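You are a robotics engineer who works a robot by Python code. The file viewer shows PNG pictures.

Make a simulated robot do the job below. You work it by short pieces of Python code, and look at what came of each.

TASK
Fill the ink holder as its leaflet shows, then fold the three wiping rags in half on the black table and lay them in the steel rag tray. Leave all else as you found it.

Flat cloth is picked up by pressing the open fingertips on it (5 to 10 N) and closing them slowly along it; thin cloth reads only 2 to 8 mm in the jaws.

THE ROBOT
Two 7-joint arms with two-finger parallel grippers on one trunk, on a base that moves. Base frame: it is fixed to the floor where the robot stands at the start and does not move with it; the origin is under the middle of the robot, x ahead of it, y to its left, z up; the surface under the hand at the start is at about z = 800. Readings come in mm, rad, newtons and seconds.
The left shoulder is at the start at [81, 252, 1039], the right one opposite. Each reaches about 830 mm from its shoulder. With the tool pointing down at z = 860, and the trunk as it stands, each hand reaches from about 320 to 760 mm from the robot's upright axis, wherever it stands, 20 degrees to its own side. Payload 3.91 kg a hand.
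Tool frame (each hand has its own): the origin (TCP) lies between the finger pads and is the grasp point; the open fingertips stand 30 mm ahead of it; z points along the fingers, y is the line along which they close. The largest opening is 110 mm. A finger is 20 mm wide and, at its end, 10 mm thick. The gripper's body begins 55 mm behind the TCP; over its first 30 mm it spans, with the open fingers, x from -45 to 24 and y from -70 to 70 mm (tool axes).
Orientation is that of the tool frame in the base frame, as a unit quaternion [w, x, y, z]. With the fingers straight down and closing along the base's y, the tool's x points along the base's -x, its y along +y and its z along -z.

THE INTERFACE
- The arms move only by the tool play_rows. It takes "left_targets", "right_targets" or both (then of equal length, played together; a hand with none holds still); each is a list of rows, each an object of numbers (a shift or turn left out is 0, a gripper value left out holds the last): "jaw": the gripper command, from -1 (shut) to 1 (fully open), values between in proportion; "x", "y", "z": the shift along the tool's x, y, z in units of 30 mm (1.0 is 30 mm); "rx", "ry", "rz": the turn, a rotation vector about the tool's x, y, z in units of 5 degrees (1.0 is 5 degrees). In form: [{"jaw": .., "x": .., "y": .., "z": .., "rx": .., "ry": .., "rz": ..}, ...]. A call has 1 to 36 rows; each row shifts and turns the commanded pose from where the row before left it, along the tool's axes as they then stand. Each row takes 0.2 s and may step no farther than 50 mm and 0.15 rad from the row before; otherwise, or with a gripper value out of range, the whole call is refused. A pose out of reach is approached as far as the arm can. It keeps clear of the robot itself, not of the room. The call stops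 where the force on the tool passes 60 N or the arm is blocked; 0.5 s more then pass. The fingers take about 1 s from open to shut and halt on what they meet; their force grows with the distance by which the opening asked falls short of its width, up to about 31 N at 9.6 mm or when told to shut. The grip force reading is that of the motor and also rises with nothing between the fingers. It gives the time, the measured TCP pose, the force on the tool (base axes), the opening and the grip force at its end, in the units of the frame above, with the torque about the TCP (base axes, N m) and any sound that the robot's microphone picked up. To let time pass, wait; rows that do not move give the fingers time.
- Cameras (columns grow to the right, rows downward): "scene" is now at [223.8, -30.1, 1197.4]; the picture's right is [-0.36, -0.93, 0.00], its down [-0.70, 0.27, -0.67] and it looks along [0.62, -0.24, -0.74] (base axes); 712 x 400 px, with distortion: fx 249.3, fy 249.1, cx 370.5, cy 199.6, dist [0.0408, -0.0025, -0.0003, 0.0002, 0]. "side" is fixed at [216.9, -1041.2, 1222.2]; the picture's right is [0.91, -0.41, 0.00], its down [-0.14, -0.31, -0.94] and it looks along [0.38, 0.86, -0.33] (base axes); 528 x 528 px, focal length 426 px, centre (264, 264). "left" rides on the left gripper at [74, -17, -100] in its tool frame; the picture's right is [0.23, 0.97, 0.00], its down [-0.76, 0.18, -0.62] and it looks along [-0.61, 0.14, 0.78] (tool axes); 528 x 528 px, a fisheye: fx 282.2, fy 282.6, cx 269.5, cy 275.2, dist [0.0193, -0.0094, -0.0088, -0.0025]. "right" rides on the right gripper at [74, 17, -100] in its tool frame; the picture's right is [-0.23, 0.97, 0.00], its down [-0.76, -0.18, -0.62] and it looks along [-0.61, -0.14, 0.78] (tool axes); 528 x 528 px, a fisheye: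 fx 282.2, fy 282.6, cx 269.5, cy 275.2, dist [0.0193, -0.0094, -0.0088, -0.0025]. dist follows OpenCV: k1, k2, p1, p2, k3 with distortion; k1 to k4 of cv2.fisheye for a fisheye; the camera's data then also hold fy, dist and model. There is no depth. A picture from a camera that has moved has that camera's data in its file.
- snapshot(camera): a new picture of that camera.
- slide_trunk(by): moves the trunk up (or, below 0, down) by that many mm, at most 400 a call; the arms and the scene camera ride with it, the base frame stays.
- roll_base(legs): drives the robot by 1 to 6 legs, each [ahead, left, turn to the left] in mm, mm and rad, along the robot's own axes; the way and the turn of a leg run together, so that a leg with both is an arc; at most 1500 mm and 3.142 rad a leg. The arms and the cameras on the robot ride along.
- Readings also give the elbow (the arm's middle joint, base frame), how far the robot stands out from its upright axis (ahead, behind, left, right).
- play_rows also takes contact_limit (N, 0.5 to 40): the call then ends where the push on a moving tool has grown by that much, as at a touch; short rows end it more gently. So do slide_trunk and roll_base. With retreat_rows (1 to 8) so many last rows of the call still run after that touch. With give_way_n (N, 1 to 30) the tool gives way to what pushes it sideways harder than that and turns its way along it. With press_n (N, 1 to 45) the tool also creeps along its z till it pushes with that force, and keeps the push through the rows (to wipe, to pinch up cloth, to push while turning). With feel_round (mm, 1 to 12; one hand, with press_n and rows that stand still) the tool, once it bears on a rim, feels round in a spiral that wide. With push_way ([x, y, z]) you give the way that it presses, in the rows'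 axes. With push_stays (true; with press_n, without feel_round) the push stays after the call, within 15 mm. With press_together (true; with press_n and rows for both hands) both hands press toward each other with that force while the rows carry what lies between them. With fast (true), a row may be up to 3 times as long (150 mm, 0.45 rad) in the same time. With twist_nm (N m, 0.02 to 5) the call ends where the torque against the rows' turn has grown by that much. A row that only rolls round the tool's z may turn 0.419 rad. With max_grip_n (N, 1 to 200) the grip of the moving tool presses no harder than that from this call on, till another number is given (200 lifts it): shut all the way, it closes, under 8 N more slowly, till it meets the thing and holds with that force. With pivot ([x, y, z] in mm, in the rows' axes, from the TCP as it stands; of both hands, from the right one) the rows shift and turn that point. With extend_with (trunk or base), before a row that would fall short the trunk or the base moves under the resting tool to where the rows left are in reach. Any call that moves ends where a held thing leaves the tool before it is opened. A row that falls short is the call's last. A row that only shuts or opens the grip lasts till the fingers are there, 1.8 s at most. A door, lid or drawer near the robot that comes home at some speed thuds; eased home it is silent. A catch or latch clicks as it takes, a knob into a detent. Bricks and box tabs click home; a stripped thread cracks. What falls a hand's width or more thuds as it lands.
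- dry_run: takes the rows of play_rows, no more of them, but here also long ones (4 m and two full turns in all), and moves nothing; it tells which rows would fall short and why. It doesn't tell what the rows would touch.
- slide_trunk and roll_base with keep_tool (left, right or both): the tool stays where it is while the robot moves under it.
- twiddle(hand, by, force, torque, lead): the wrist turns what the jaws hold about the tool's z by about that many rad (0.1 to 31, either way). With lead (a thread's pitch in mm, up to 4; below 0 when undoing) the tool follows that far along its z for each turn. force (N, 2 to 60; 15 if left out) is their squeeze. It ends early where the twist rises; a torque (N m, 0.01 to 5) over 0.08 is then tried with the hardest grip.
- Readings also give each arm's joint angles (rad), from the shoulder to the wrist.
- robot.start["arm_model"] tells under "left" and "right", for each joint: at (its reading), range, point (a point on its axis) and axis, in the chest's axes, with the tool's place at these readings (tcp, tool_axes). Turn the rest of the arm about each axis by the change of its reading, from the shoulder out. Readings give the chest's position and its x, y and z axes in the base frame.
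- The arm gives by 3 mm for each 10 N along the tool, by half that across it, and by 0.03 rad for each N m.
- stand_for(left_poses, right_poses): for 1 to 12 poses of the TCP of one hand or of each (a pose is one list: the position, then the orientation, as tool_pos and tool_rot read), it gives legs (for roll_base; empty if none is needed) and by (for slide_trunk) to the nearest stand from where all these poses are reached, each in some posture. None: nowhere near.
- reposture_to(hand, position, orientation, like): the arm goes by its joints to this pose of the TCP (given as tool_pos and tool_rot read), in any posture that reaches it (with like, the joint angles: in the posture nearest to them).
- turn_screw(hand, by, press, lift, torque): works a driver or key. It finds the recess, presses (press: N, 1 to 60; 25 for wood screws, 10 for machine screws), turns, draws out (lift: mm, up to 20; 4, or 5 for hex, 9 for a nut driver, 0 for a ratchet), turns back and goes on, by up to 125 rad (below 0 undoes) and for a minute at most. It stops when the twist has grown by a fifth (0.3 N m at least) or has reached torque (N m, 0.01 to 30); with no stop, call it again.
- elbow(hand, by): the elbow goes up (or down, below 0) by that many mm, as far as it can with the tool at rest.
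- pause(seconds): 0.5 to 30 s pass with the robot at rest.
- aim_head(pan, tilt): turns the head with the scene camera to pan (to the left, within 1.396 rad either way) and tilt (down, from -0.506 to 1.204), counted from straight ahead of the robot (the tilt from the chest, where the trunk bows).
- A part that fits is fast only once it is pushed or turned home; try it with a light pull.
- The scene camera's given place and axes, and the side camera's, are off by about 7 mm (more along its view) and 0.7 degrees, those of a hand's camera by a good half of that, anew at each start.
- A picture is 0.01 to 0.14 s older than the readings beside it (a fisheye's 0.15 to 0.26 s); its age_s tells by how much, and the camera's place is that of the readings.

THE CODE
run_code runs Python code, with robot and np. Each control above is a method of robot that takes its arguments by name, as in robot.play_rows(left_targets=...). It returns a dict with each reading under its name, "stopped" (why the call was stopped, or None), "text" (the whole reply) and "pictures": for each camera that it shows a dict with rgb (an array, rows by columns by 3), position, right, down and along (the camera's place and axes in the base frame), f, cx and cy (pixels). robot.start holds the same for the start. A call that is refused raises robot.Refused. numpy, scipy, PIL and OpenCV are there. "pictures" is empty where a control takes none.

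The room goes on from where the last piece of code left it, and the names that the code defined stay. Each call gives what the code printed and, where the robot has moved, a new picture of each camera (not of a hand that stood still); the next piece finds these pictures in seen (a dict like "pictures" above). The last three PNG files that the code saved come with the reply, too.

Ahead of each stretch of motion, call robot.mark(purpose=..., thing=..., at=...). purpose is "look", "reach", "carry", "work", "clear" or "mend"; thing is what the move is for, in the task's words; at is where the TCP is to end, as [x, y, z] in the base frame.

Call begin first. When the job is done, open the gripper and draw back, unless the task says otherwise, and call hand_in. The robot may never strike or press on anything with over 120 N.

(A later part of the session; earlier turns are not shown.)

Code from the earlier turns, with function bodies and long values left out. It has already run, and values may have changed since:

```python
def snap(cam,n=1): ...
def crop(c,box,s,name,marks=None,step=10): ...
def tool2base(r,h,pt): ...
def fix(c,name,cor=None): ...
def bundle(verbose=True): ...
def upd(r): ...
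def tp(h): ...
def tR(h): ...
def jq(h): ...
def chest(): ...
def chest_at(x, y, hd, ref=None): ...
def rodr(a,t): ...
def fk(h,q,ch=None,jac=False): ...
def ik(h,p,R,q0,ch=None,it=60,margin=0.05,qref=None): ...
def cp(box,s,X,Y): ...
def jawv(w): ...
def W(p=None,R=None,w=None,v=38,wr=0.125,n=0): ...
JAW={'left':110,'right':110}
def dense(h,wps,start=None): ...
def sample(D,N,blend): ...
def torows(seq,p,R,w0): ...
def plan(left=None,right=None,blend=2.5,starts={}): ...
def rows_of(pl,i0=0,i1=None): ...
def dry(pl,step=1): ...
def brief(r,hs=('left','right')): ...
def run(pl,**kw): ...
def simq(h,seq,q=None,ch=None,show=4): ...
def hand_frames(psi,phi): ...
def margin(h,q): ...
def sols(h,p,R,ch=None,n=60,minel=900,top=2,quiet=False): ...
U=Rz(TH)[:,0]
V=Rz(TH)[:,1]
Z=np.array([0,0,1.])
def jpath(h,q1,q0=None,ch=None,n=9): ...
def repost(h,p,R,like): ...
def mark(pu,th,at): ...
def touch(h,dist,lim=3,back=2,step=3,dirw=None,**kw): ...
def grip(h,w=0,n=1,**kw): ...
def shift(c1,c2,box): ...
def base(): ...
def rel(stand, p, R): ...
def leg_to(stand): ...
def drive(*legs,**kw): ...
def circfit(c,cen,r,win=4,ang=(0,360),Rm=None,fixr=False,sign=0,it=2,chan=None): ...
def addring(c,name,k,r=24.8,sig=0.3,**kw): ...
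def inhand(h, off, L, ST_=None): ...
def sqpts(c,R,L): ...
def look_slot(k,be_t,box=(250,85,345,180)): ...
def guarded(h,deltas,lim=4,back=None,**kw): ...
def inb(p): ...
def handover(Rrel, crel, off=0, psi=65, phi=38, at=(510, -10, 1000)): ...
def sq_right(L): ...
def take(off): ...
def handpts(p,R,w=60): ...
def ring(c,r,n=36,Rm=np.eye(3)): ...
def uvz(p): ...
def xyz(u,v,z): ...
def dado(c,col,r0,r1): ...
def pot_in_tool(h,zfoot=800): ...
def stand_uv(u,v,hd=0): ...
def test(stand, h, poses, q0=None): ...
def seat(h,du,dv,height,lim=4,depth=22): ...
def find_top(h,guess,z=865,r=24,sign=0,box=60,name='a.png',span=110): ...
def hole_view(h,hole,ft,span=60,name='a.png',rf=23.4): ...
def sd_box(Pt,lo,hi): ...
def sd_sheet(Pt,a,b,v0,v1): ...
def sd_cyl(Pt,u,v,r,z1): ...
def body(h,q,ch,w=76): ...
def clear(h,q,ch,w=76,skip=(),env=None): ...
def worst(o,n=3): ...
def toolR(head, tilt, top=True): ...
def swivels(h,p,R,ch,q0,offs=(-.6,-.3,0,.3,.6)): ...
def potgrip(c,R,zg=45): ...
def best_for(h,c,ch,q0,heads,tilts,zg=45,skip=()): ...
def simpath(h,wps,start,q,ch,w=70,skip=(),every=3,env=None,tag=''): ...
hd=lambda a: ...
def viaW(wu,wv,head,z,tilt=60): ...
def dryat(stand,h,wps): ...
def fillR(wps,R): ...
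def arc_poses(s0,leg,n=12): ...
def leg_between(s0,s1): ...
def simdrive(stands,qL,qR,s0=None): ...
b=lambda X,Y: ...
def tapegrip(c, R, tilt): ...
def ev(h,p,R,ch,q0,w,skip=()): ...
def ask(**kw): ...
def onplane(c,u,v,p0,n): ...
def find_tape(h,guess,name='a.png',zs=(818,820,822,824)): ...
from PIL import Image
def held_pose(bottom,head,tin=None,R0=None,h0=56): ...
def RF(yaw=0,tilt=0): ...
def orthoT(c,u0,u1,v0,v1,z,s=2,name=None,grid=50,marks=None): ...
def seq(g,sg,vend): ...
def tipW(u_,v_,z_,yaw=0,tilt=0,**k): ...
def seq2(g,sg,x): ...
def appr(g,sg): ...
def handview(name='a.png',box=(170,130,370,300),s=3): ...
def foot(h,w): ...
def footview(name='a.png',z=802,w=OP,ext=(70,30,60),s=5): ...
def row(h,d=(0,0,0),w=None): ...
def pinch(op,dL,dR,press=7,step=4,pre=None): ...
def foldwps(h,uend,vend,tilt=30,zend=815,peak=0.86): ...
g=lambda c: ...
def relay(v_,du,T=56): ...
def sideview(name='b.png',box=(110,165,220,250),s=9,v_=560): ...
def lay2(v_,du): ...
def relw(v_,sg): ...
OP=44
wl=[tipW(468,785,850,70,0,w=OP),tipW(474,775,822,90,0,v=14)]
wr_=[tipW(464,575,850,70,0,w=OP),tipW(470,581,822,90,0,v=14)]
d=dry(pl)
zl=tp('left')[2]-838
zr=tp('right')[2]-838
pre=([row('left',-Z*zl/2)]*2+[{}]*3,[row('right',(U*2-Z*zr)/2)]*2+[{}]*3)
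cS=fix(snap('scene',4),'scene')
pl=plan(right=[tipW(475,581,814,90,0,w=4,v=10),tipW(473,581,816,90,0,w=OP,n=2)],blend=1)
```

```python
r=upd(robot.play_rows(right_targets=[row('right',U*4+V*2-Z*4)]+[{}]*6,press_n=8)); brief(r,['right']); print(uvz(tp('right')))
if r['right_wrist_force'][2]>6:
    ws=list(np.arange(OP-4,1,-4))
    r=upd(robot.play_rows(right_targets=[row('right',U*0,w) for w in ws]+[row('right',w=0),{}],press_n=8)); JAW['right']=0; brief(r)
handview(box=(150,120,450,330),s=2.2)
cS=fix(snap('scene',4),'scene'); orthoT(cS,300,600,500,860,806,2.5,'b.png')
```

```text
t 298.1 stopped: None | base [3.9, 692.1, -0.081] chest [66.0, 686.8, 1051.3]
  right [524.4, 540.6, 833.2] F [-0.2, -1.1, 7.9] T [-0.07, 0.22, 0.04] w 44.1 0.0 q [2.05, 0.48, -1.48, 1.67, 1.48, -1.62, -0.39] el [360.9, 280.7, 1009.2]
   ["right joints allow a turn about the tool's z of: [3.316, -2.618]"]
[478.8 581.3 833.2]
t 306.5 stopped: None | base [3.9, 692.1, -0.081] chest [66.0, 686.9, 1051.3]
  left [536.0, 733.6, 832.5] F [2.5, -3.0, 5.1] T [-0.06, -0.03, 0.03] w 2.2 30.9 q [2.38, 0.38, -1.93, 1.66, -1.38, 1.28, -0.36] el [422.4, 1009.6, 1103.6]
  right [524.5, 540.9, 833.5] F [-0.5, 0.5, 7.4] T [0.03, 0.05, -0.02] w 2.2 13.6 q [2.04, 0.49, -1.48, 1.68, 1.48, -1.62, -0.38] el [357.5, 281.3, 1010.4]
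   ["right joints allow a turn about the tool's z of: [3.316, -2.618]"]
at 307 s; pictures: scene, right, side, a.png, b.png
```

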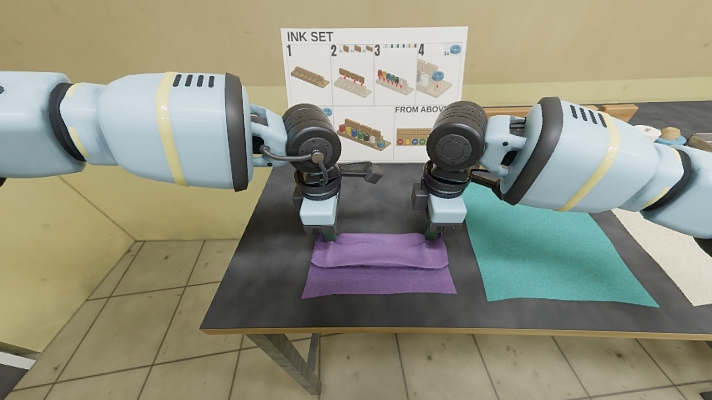

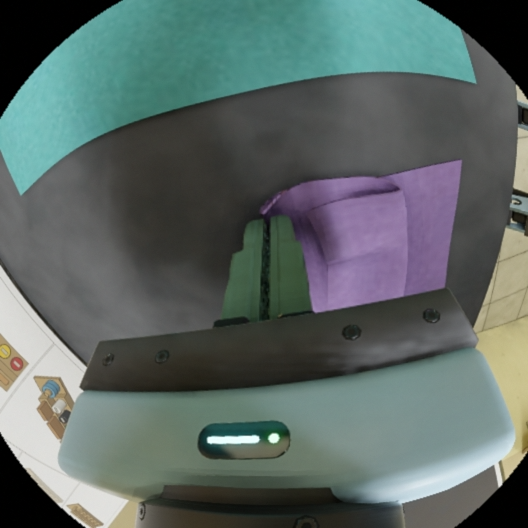

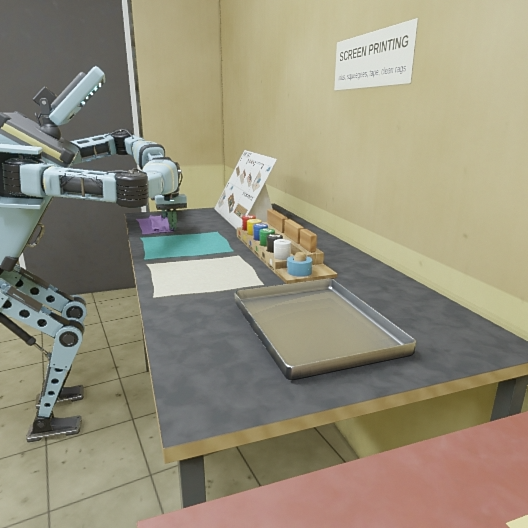

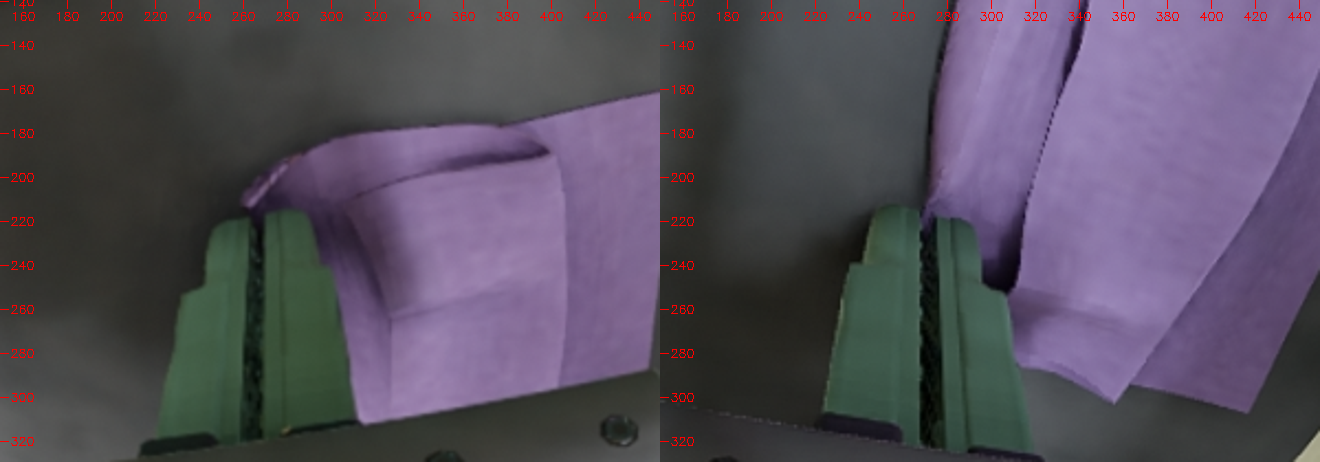

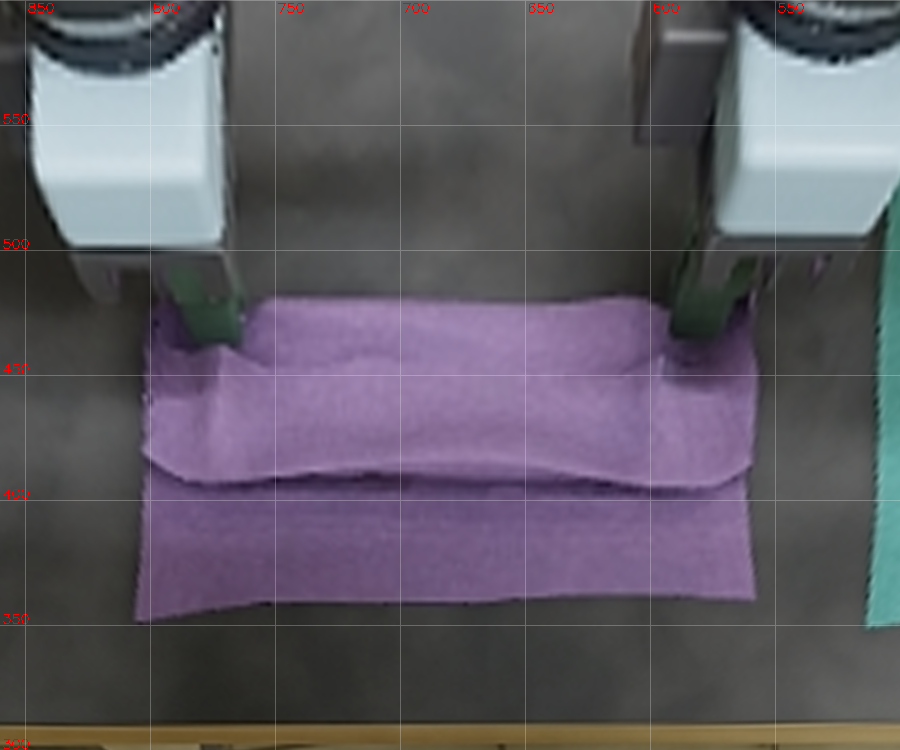

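```python
def lift(h,uend,zend,tilt=0,v_=None):
    u0,v0,z0=uvz(tp(h)); v_=v0 if v_ is None else v_
    return [tipW(u0+2,v0,z0-30+15,90,0,v=9),tipW(u0+(uend-u0)*0.35,v_,885,90,tilt/2,v=22),tipW(uend,v_,zend,90,tilt,v=20)]
wl=lift('left',578,962,8); wr_=lift('right',580,962,8)
pl=plan(left=wl,right=wr_,blend=2.5); d=dry(pl)
if 'short' not in d['text']:
    mark('mend','purple rag',wr_[-1]['p']); r=run(pl)
sideview(box=(130,150,240,245),s=9)
cS=fix(snap('scene',4),'scene'); crop(cS,(280,110,480,270),5,'a.png')
```

```text
dry 13 rows: every row is in reach
t 309.7 stopped: None | base [3.8, 692.1, -0.081] chest [67.5, 685.7, 1051.8]
  left [636.8, 724.2, 988.9] F [-1.0, -1.3, 0.9] T [-0.02, 0.04, 0.0] w 2.2 31.1 q [2.55, 0.24, -1.82, 1.17, -1.26, 1.5, -0.68] el [415.8, 962.2, 1159.8]
  right [620.0, 534.9, 986.1] F [0.9, 0.3, 0.9] T [0.04, -0.01, 0.01] w 1.8 13.5 q [2.3, 0.32, -1.38, 1.24, 1.51, -1.76, -0.66] el [379.4, 331.7, 1092.0]
   ["left joints allow a turn about the tool's z of: [2.269, -3.84]", "right joints allow a turn about the tool's z of: [3.665, -2.269]"]
  err left [ 2.1 -1.4 -2.8] [0.19, 0.53, -0.05]
  err right [-1.1  1.9 -5.6] [-0.41, 0.15, 0.07]
at 310 s; pictures: scene, right, left, side, b.png, a.png
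```

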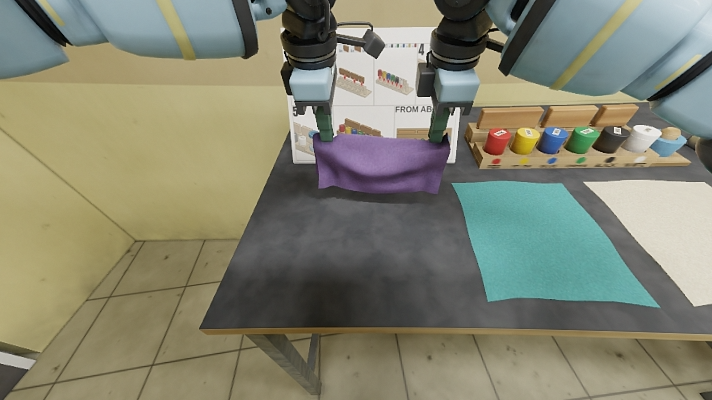

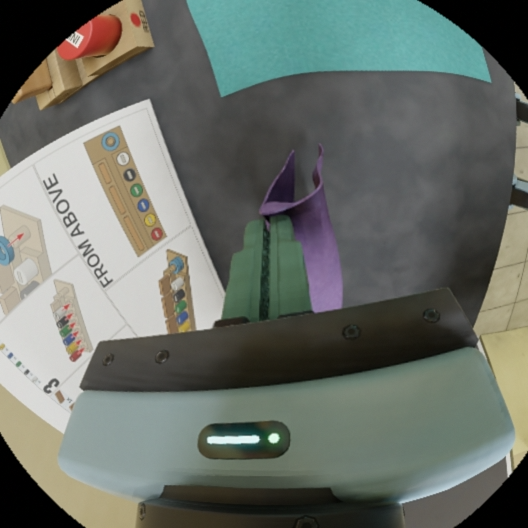

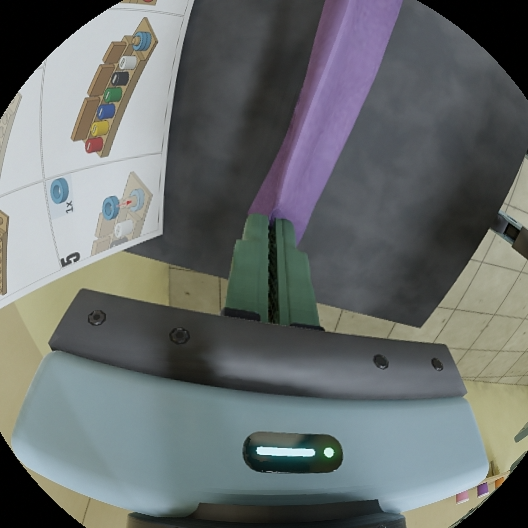

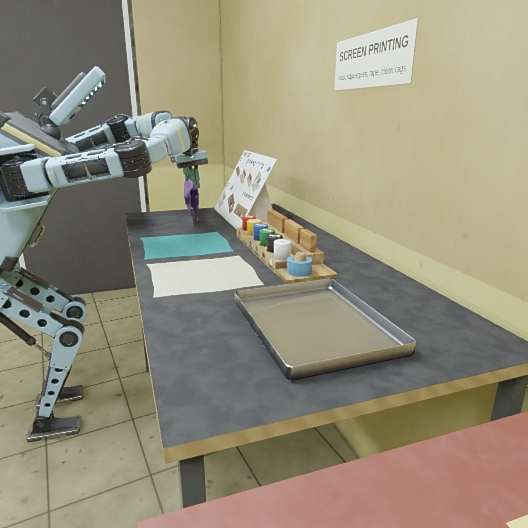

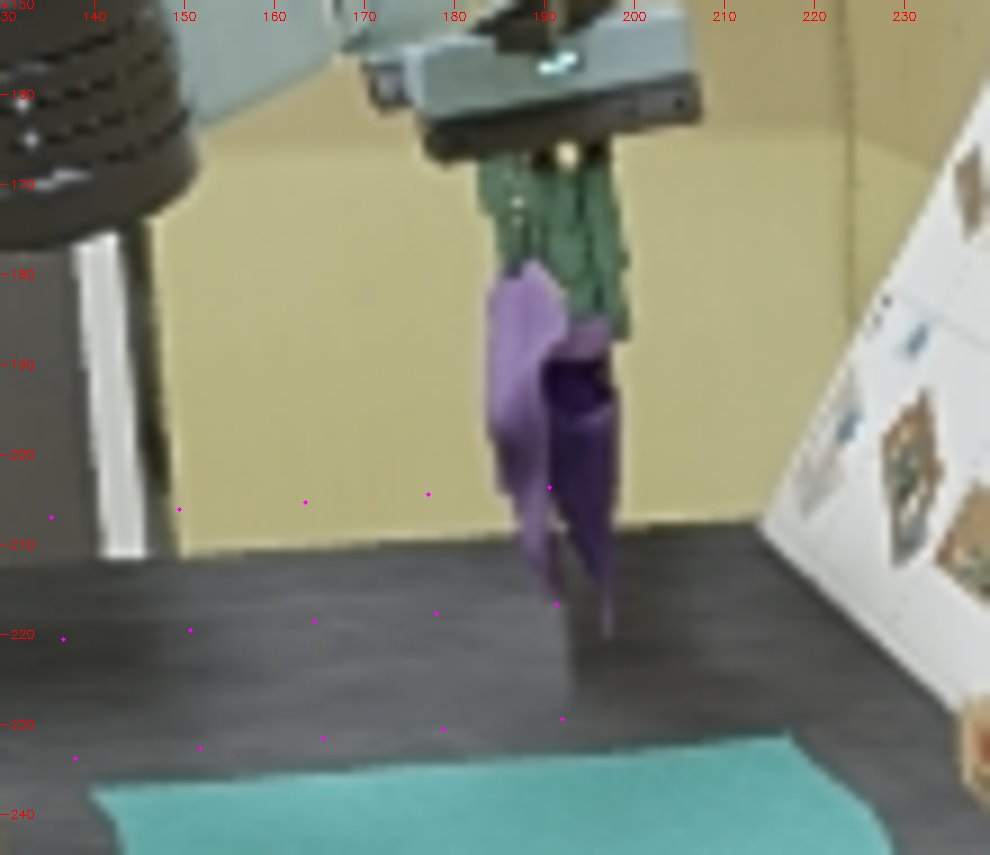

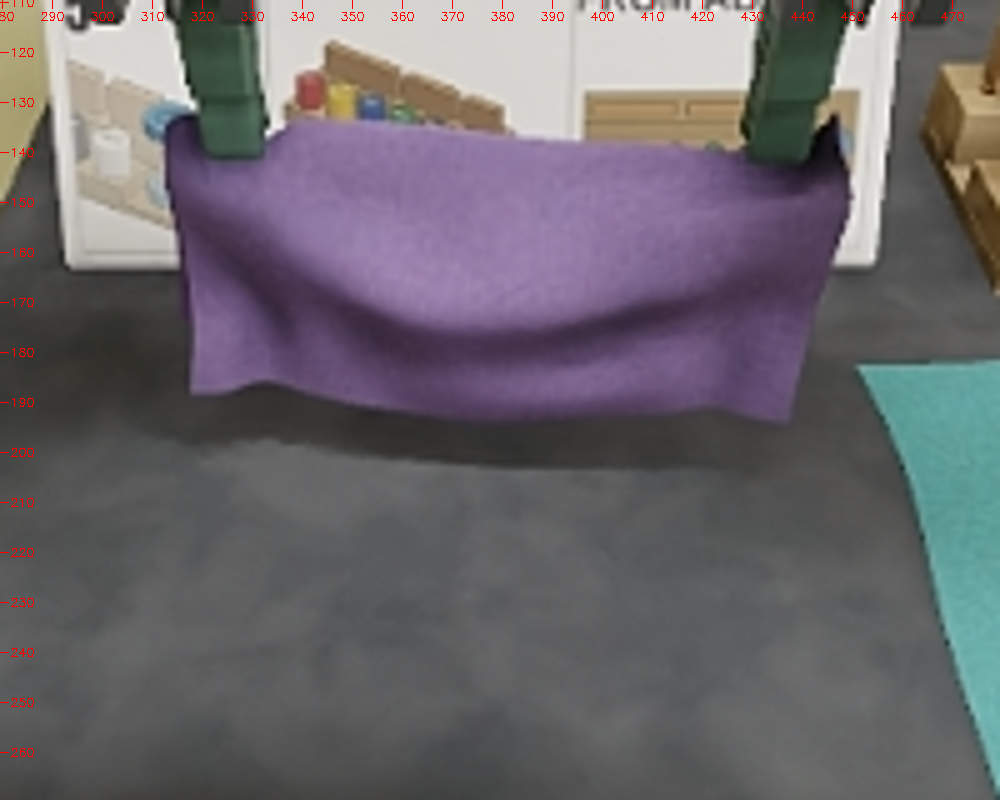

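```python
def laydown(v_,u0,z0,travel=165,tilt=20,t0=8,hang=127):
    # z0: surface height; u0: tips now
    P=[(u0-0.11*travel,z0+hang+5,t0,16),(u0-0.36*travel,z0+hang-24,t0+3,20),(u0-0.68*travel,z0+58,(t0+tilt)/2+2,22),(u0-travel,z0+12,tilt,15)]
    return [tipW(u_,v_,z_,90,t_,v=s_) for u_,z_,t_,s_ in P]
wl=laydown(776,581,800); wr_=laydown(580,581,800)
for h,w_ in(('left',wl),('right',wr_)): simpath(h,w_,(tp(h),tR(h),0),jq(h),chest(),w=3,skip=(('table','finger'),),tag=h)
pl=plan(left=wl,right=wr_,blend=2); d=dry(pl)
if 'short' not in d['text']:
    mark('work','purple rag',wr_[-1]['p']); r=run(pl)
sideview(box=(120,190,220,245),s=10)
cS=fix(snap('scene',4),'scene'); orthoT(cS,330,630,500,860,804,2.5,'a.png')
```

```text
left 16 err 0.2 margins [0.41, 0.65, 0.54, 0.35, 1.04, 0.51, 2.33] q [2.52, 0.44, -2.03, 2.16, -1.82, 1.19, 0.19] el [ 324. 1059. 1141.] [('table/body', 71), ('table/wrist', 109), ('table/cam', 123), ('table/fore', 163), ('leaf/finger', 181)]
right 15 err 0.2 margins [0.68, 0.72, 1.03, 0.31, 1.36, 0.25, 2.36] q [2.05, 0.61, -1.53, 2.2, 1.14, -1.61, 0.01] el [ 318.  272. 1011.] [('table/body', 71), ('table/wrist', 109), ('table/cam', 111), ('table/elbow', 126), ('table/fore', 137)]
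dry 15 rows: every row is in reach
t 314.4 stopped: None | base [3.9, 692.1, -0.081] chest [67.1, 685.7, 1052.3]
  left [467.1, 741.1, 842.6] F [1.7, -3.0, 9.0] T [-0.17, -0.1, -0.04] w 2.2 31.4 q [2.51, 0.45, -2.0, 2.17, -1.83, 1.21, 0.2] el [407.3, 1030.9, 1139.0]
  right [451.3, 545.9, 839.3] F [0.4, 3.0, 1.6] T [0.09, -0.01, 0.04] w 1.8 13.1 q [2.05, 0.61, -1.54, 2.2, 1.14, -1.59, 0.01] el [340.5, 245.2, 1014.8]
   ["left joints allow a turn about the tool's z of: [3.316, -2.967]", "right joints allow a turn about the tool's z of: [3.142, -3.142]"]
  err left [-0.2  0.5  2.4] [-0.36, -0.36, 0.06]
  err right [-0.1  0.7 -0.9] [0.38, -0.14, 0.11]
at 314 s; pictures: scene, right, left, side, b.png, a.png
```

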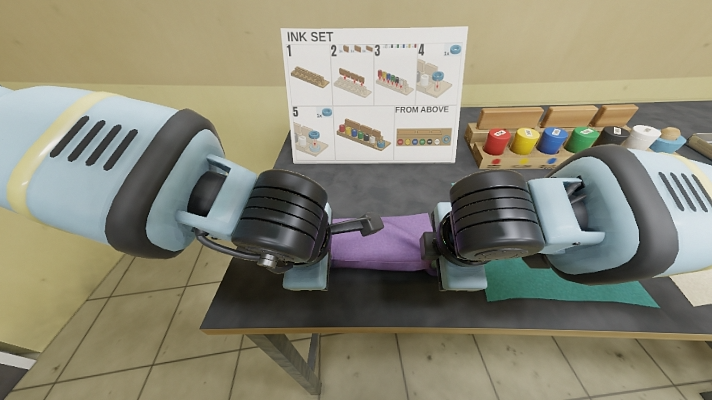

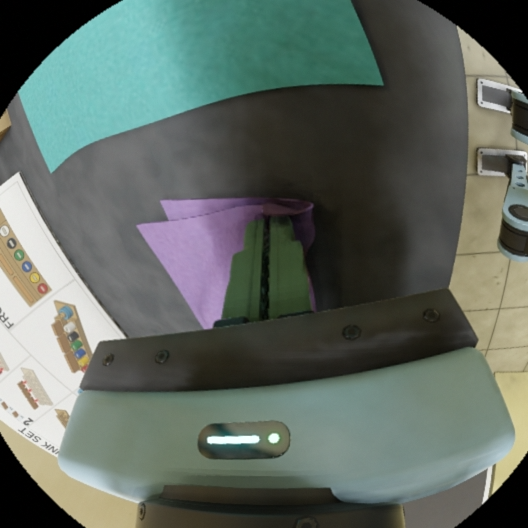

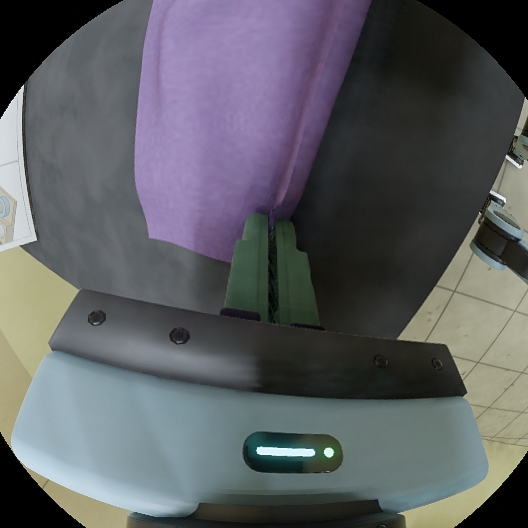

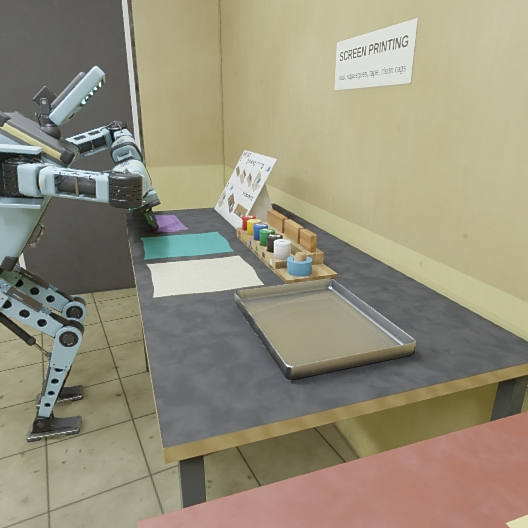

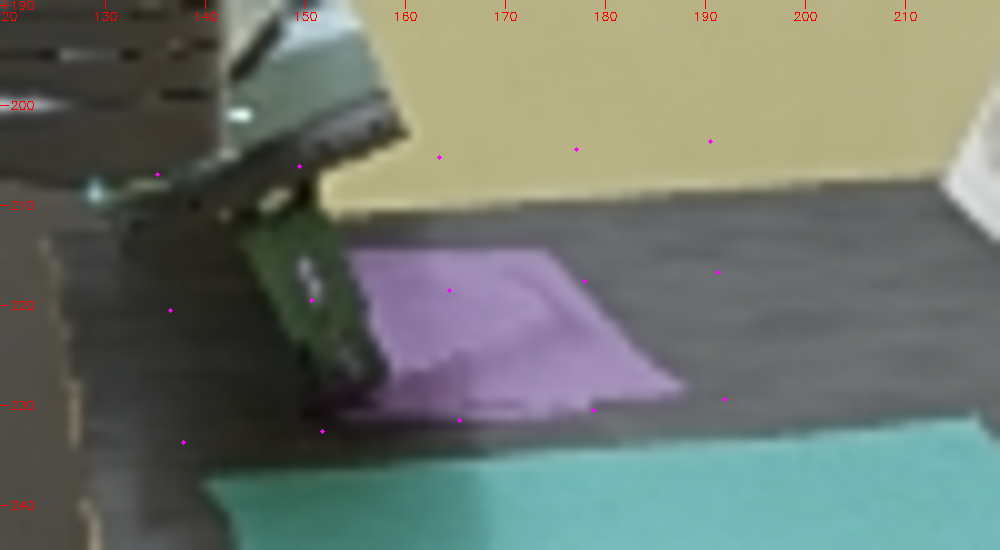

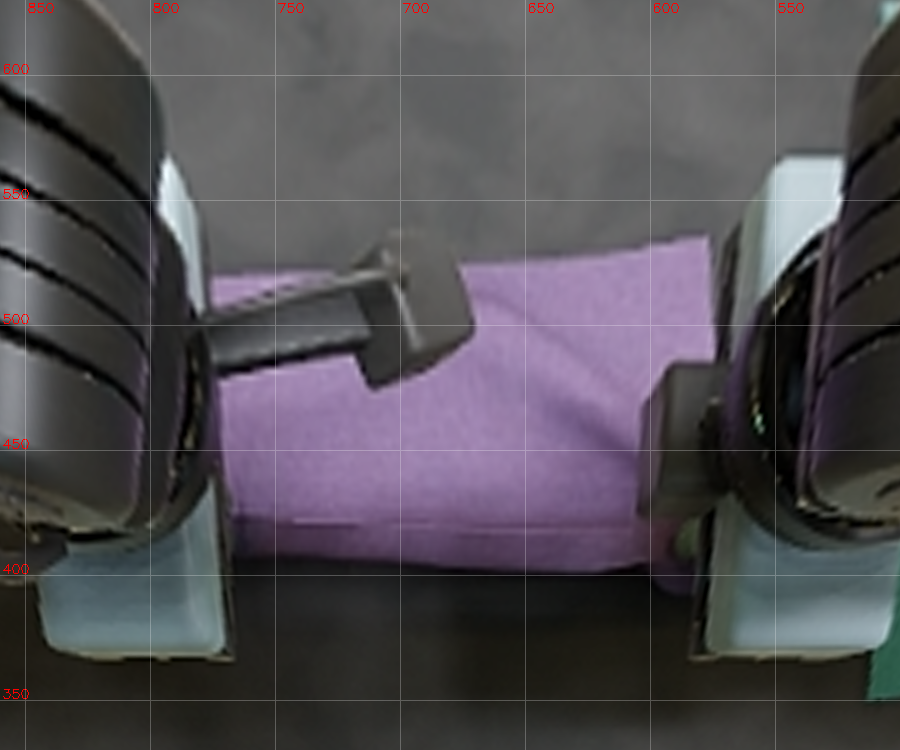

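```python
def letgo(v_,u0,z0,tilt=20): return [tipW(u0-2,v_,z0+6,90,tilt-3,w=16,v=6),tipW(u0-10,v_,z0+18,90,tilt/2,w=OP,v=8),tipW(u0-14,v_,z0+34,90,0,v=10)]
wl=letgo(775,416,815); wr_=letgo(581,416,813)
pl=plan(left=wl,right=wr_,blend=1.5); d=dry(pl)
if 'short' not in d['text']:
    mark('clear','purple rag',wr_[-1]['p']); r=run(pl)
sideview(box=(120,190,220,245),s=10)
def bothortho(u0,u1,v0,v1,z,s=2.5,name='a.png'):
    ims=[orthoT(fix(snap(h,3),h),u0,u1,v0,v1,z,s,None,50) for h in('left','right','scene')]; Image.fromarray(np.vstack(ims)).save(name)
bothortho(370,560,530,830,803,2.5)
```

```text
dry 7 rows: every row is in reach
t 316.2 stopped: None | base [3.8, 692.1, -0.081] chest [67.5, 685.6, 1051.3]
  left [463.6, 738.9, 876.2] F [-0.3, 0.2, 0.2] T [-0.02, 0.01, 0.0] w 43.8 0.0 q [2.51, 0.45, -1.9, 1.94, -1.32, 1.32, -0.18] el [407.6, 1032.3, 1137.0]
  right [449.0, 546.1, 878.4] F [-0.4, 0.5, -0.4] T [-0.06, 0.0, 0.01] w 43.8 0.0 q [2.1, 0.56, -1.42, 1.98, 1.58, -1.71, -0.15] el [346.1, 259.6, 1027.5]
   ["left joints allow a turn about the tool's z of: [2.793, -3.491]", "right joints allow a turn about the tool's z of: [3.142, -2.793]"]
  err left [ 0.1 -1.  -2.8] [0.33, 0.15, -0.13]
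  err right [ 1.2 -0.4  1.4] [-0.48, 0.18, -0.13]
at 316 s; pictures: scene, right, left, side, b.png, a.png
```

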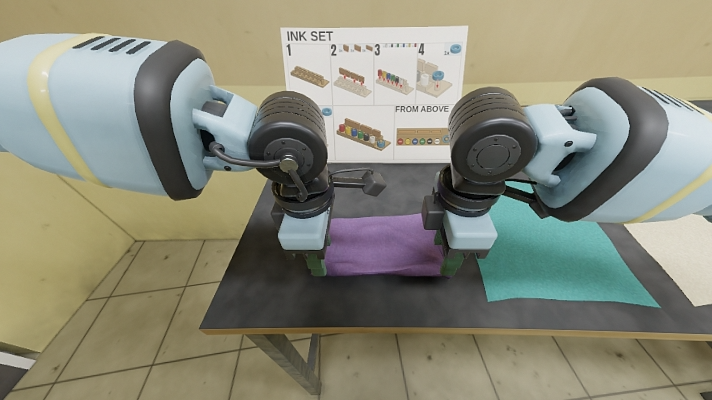

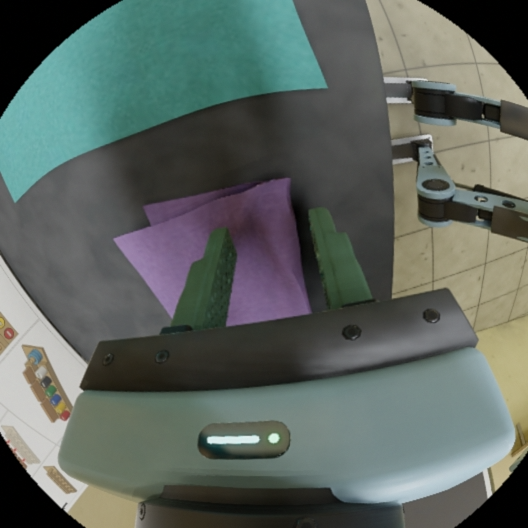

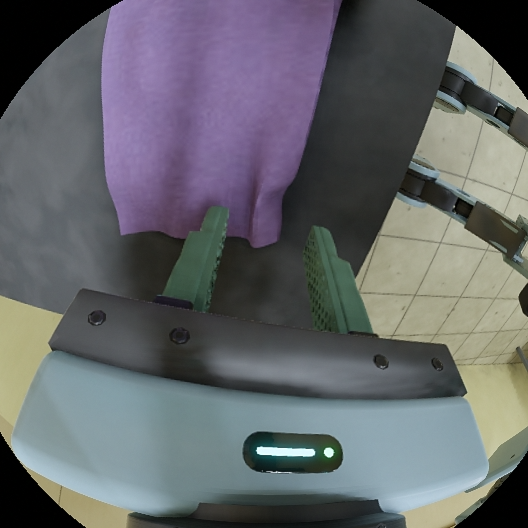

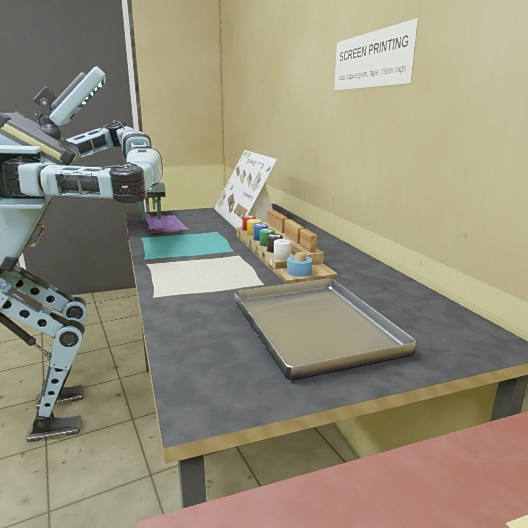

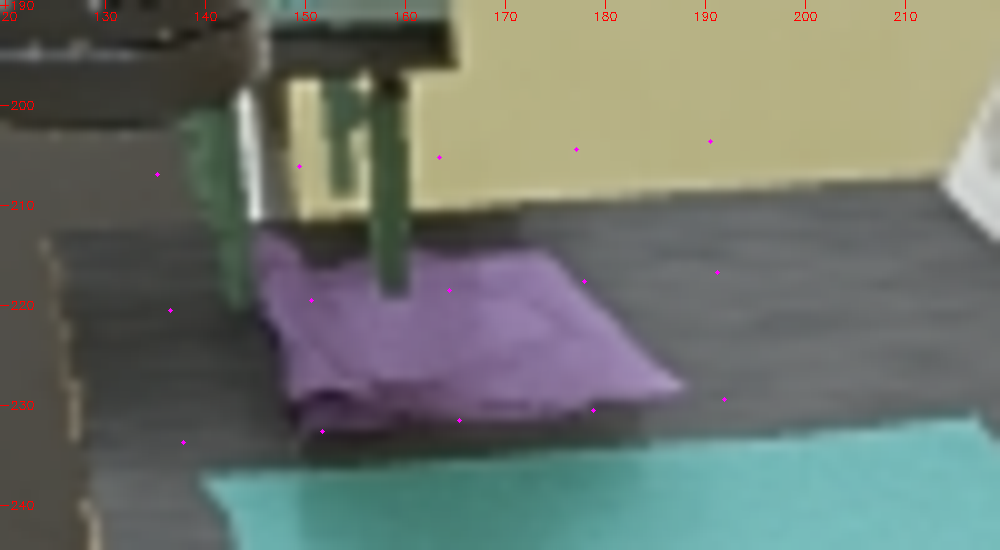

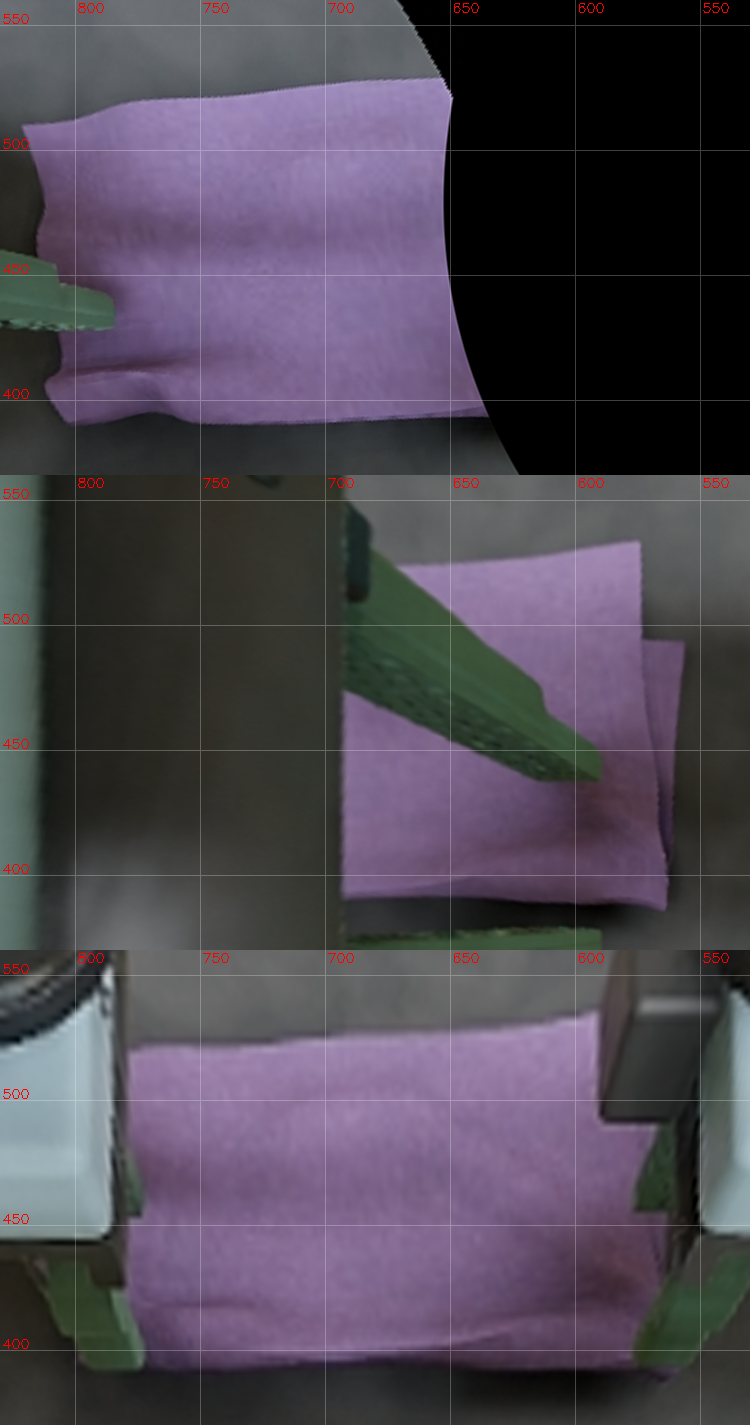

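```python
def contrast(im,k=2.5):
    f_=im.astype(float); m=np.median(f_.reshape(-1,3)[f_.reshape(-1,3).sum(1)>np.median(f_.sum(2))],0); return np.clip((f_-m)*k+150,0,255).astype('uint8')
cL=fix(snap('left',8),'left'); cR=fix(snap('right',8),'right'); cS=fix(snap('scene',8),'scene'); cD=fix(snap('side',8),'side')
Image.fromarray(np.hstack([contrast(crop(cL,(80,0,360,270),2.5,None,step=20)),contrast(crop(cR,(80,100,360,370),2.5,None,step=20),2)])).save('a.png')
Image.fromarray(contrast(orthoT(cS,370,560,550,820,803,4,None,50),3)).save('b.png')
crop(cD,(140,205,195,238),20,'c.png',step=5)
```

```text
at 316 s; pictures: a.png, b.png, c.png
```

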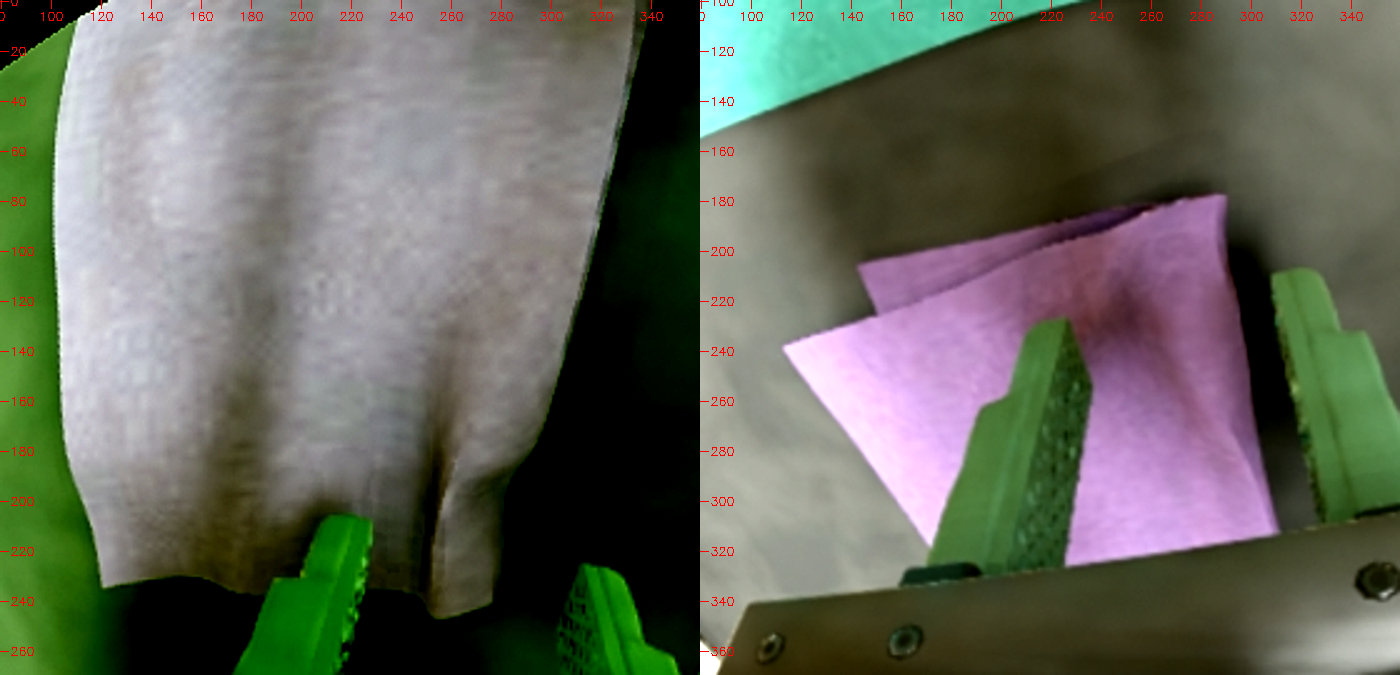

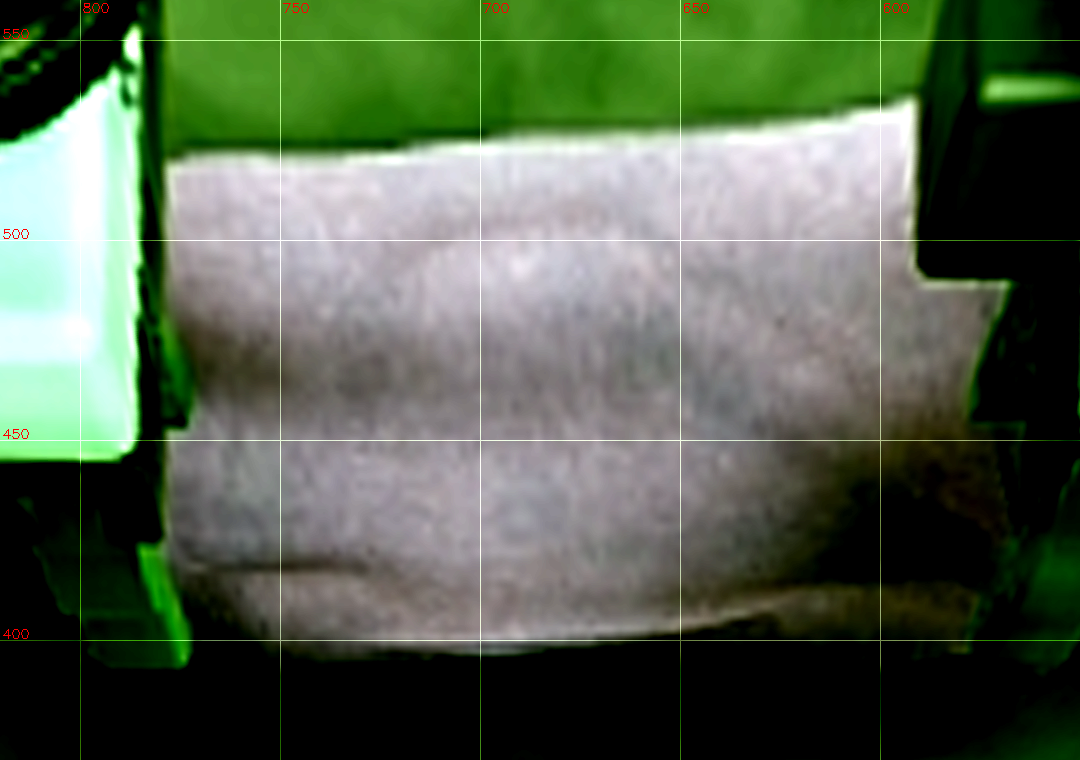

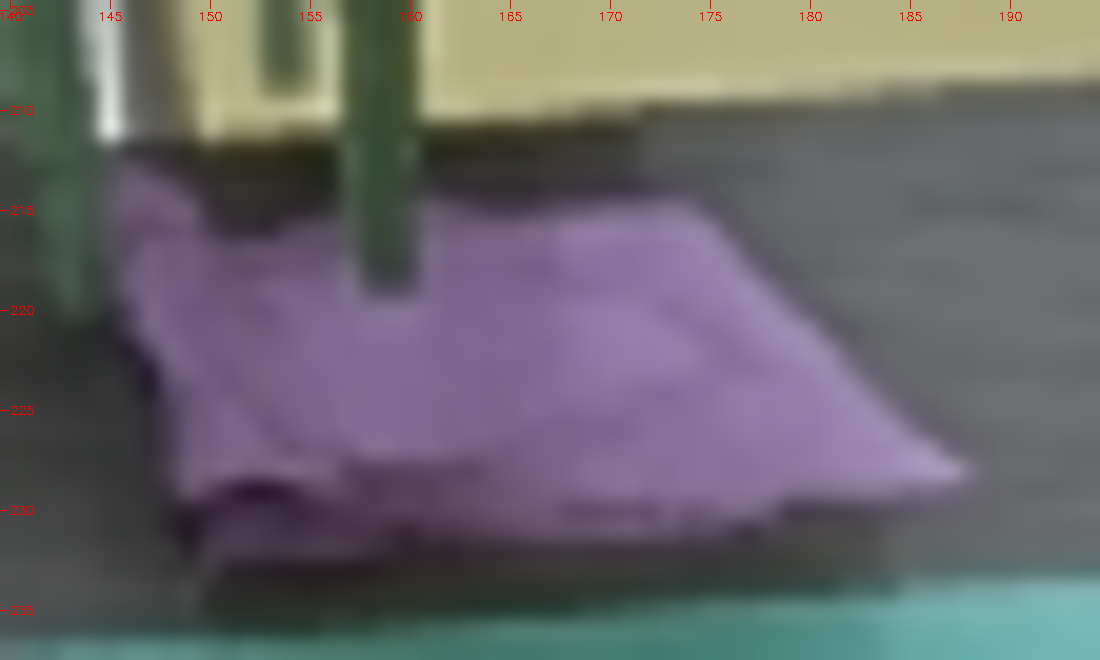

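```python
def pressdown(gL,gR,z0=803,press=8):
    # gL,gR: (u,v) of the TCPs; glide down to just above the cloth, then press
    out={}
    for h,g in(('left',gL),('right',gR)):
        d_=xyz(g[0],g[1],z0+30+6)-tp(h); n=max(2,int(np.ceil(np.linalg.norm(d_)/14)))
        out[h]=d_
    n=max(2,int(np.ceil(max(np.linalg.norm(v) for v in out.values())/12)))
    lat={h:v*[1,1,0] for h,v in out.items()}
    rows={h:[row(h,lat[h]/(n-1)*(i<n-1)+Z*(out[h][2]+3.2*n)/n) for i in range(n)]+[{}]*6 for h in out}
    r=upd(robot.play_rows(left_targets=rows['left'],right_targets=rows['right'],press_n=press)); brief(r)
    print(uvz(tp('left')),uvz(tp('right'))); return r
mark('reach','purple rag',xyz(393,590,833))
pl=plan(left=[tipW(389,777,826,90,0,v=12)],right=[tipW(393,590,824,90,0,v=12)],blend=1); r=run(pl)
ims=footview(z=806,ext=(40,60,50),s=5)
```

```text
t 317.2 stopped: None | base [3.9, 692.1, -0.081] chest [67.5, 685.6, 1051.3]
  left [451.2, 743.1, 855.0] F [-0.3, -0.2, 0.1] T [0.0, 0.01, -0.04] w 43.8 0.0 q [2.48, 0.46, -1.92, 1.99, -1.38, 1.28, -0.13] el [411.2, 1035.5, 1127.4]
  right [439.6, 555.4, 852.7] F [0.3, -0.2, -0.6] T [-0.03, -0.03, 0.01] w 43.8 0.1 q [2.05, 0.55, -1.45, 2.01, 1.52, -1.67, -0.12] el [349.5, 260.8, 1012.6]
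   ["left joints allow a turn about the tool's z of: [2.793, -3.316]", "right joints allow a turn about the tool's z of: [3.142, -2.793]"]
  err left [ 0.5  0.2 -1. ] [0.49, 0.14, -0.22]
  err right [ 0.1 -0.8 -1.3] [0.09, 0.24, -0.29]
at 317 s; pictures: scene, right, left, side, a.png
```

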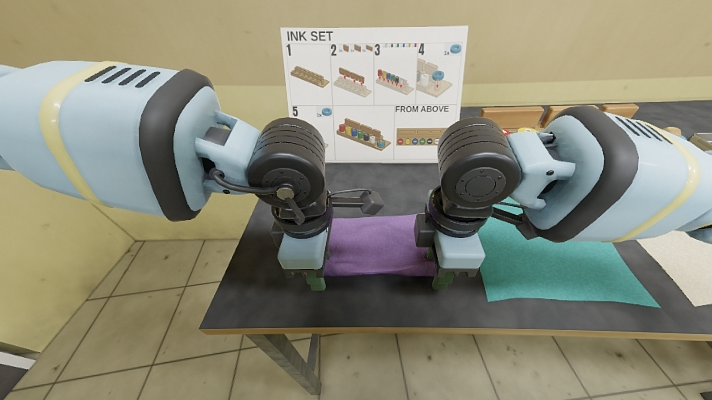

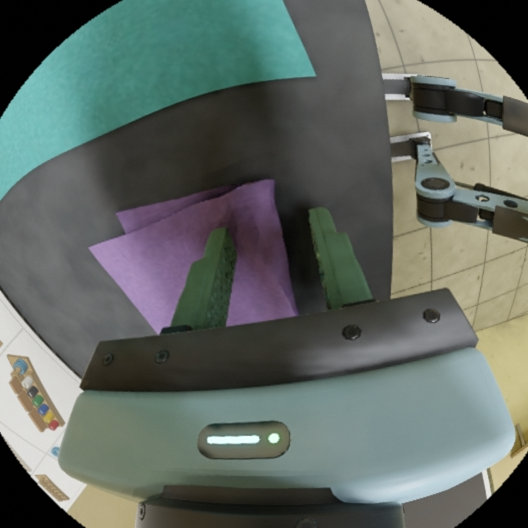

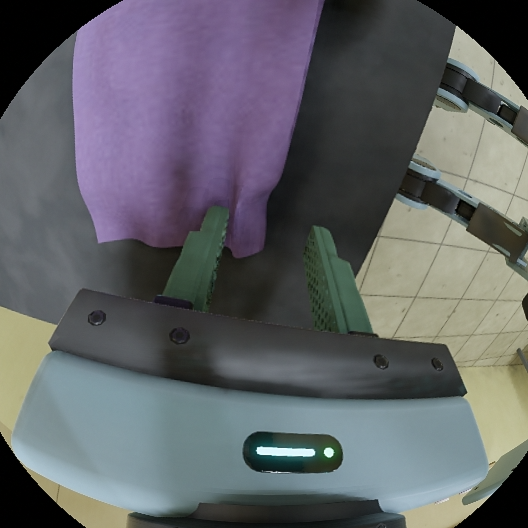

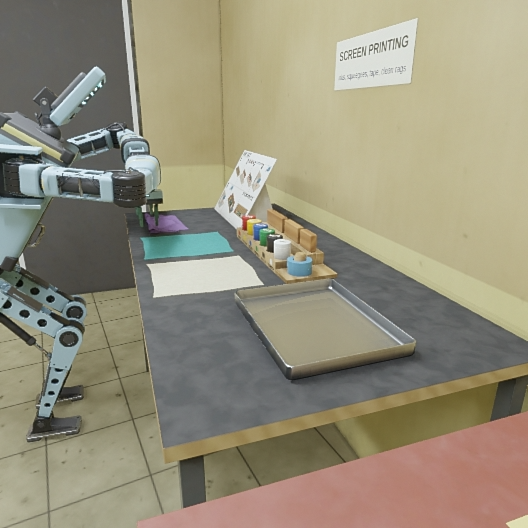

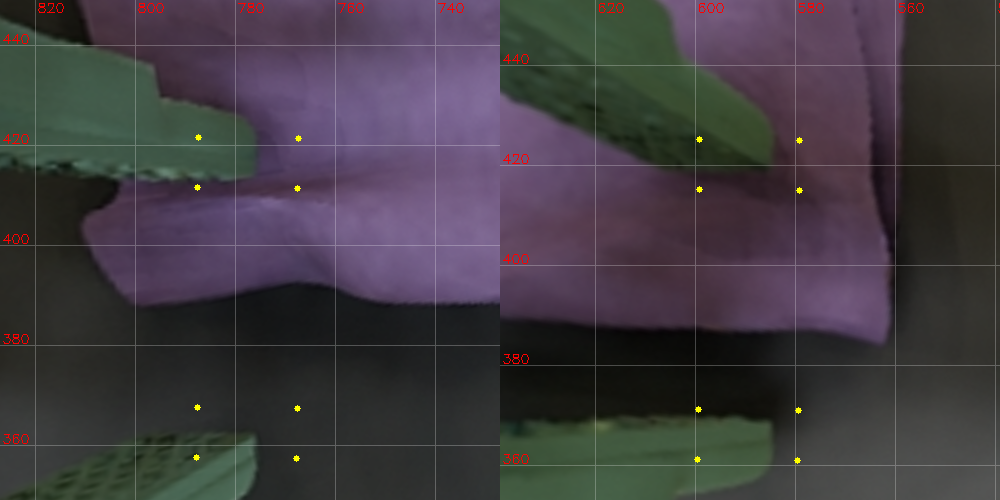

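```python
def press2(dL=(0,0,0),dR=(0,0,0),press=8,z0=833.5):
    rows={}
    for h,dd in(('left',dL),('right',dR)):
        hgt=tp(h)[2]-z0; dn=max(0,hgt-10)
        rows[h]=[row(h,np.array(dd)/2-Z*dn/2)]*2+[{}]*6
    r=upd(robot.play_rows(left_targets=rows['left'],right_targets=rows['right'],press_n=press)); brief(r)
    print(uvz(tp('left')),uvz(tp('right'))); return min(r['left_wrist_force'][2],r['right_wrist_force'][2])
f_=press2()
if f_>6: r=pinch(OP,U*2,-U*17,press=8,step=4.4)
handview(box=(60,100,380,330),s=2)
bothortho(350,560,530,830,803,2.2,'b.png')
```

```text
t 319.0 stopped: None | base [3.8, 692.1, -0.081] chest [66.5, 686.1, 1050.5]
  left [451.3, 744.3, 831.9] F [0.3, 1.0, 7.8] T [0.08, -0.21, 0.03] w 43.4 0.0 q [2.44, 0.45, -1.95, 1.99, -1.44, 1.25, -0.1] el [412.9, 1031.7, 1117.7]
  right [438.9, 556.2, 832.7] F [-0.8, -0.5, 8.3] T [-0.08, -0.2, -0.01] w 43.5 0.0 q [2.02, 0.55, -1.47, 2.01, 1.47, -1.64, -0.12] el [348.0, 260.2, 1002.0]
   ["left joints allow a turn about the tool's z of: [2.793, -3.142]", "right joints allow a turn about the tool's z of: [3.142, -2.793]"]
[389.5 778.4 831.9] [392.4 590.  832.7]
t 326.2 stopped: None | base [3.9, 692.1, -0.081] chest [66.8, 685.8, 1050.4]
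  left [453.7, 741.6, 832.6] F [-2.6, -2.2, 8.3] T [-0.11, 0.09, -0.02] w 2.7 8.8 q [2.43, 0.46, -1.94, 1.99, -1.43, 1.25, -0.12] el [412.8, 1037.5, 1114.2]
  right [423.2, 556.2, 831.6] F [4.0, 0.2, 8.6] T [-0.04, -0.15, 0.0] w 2.0 27.5 q [2.01, 0.57, -1.47, 2.08, 1.46, -1.65, -0.07] el [343.5, 257.5, 1000.6]
   ["left joints allow a turn about the tool's z of: [2.793, -3.142]", "right joints allow a turn about the tool's z of: [3.142, -2.793]"]
[392.1 775.9 832.6] [376.7 588.7 831.6]
at 326 s; pictures: scene, right, left, side, a.png, b.png
```

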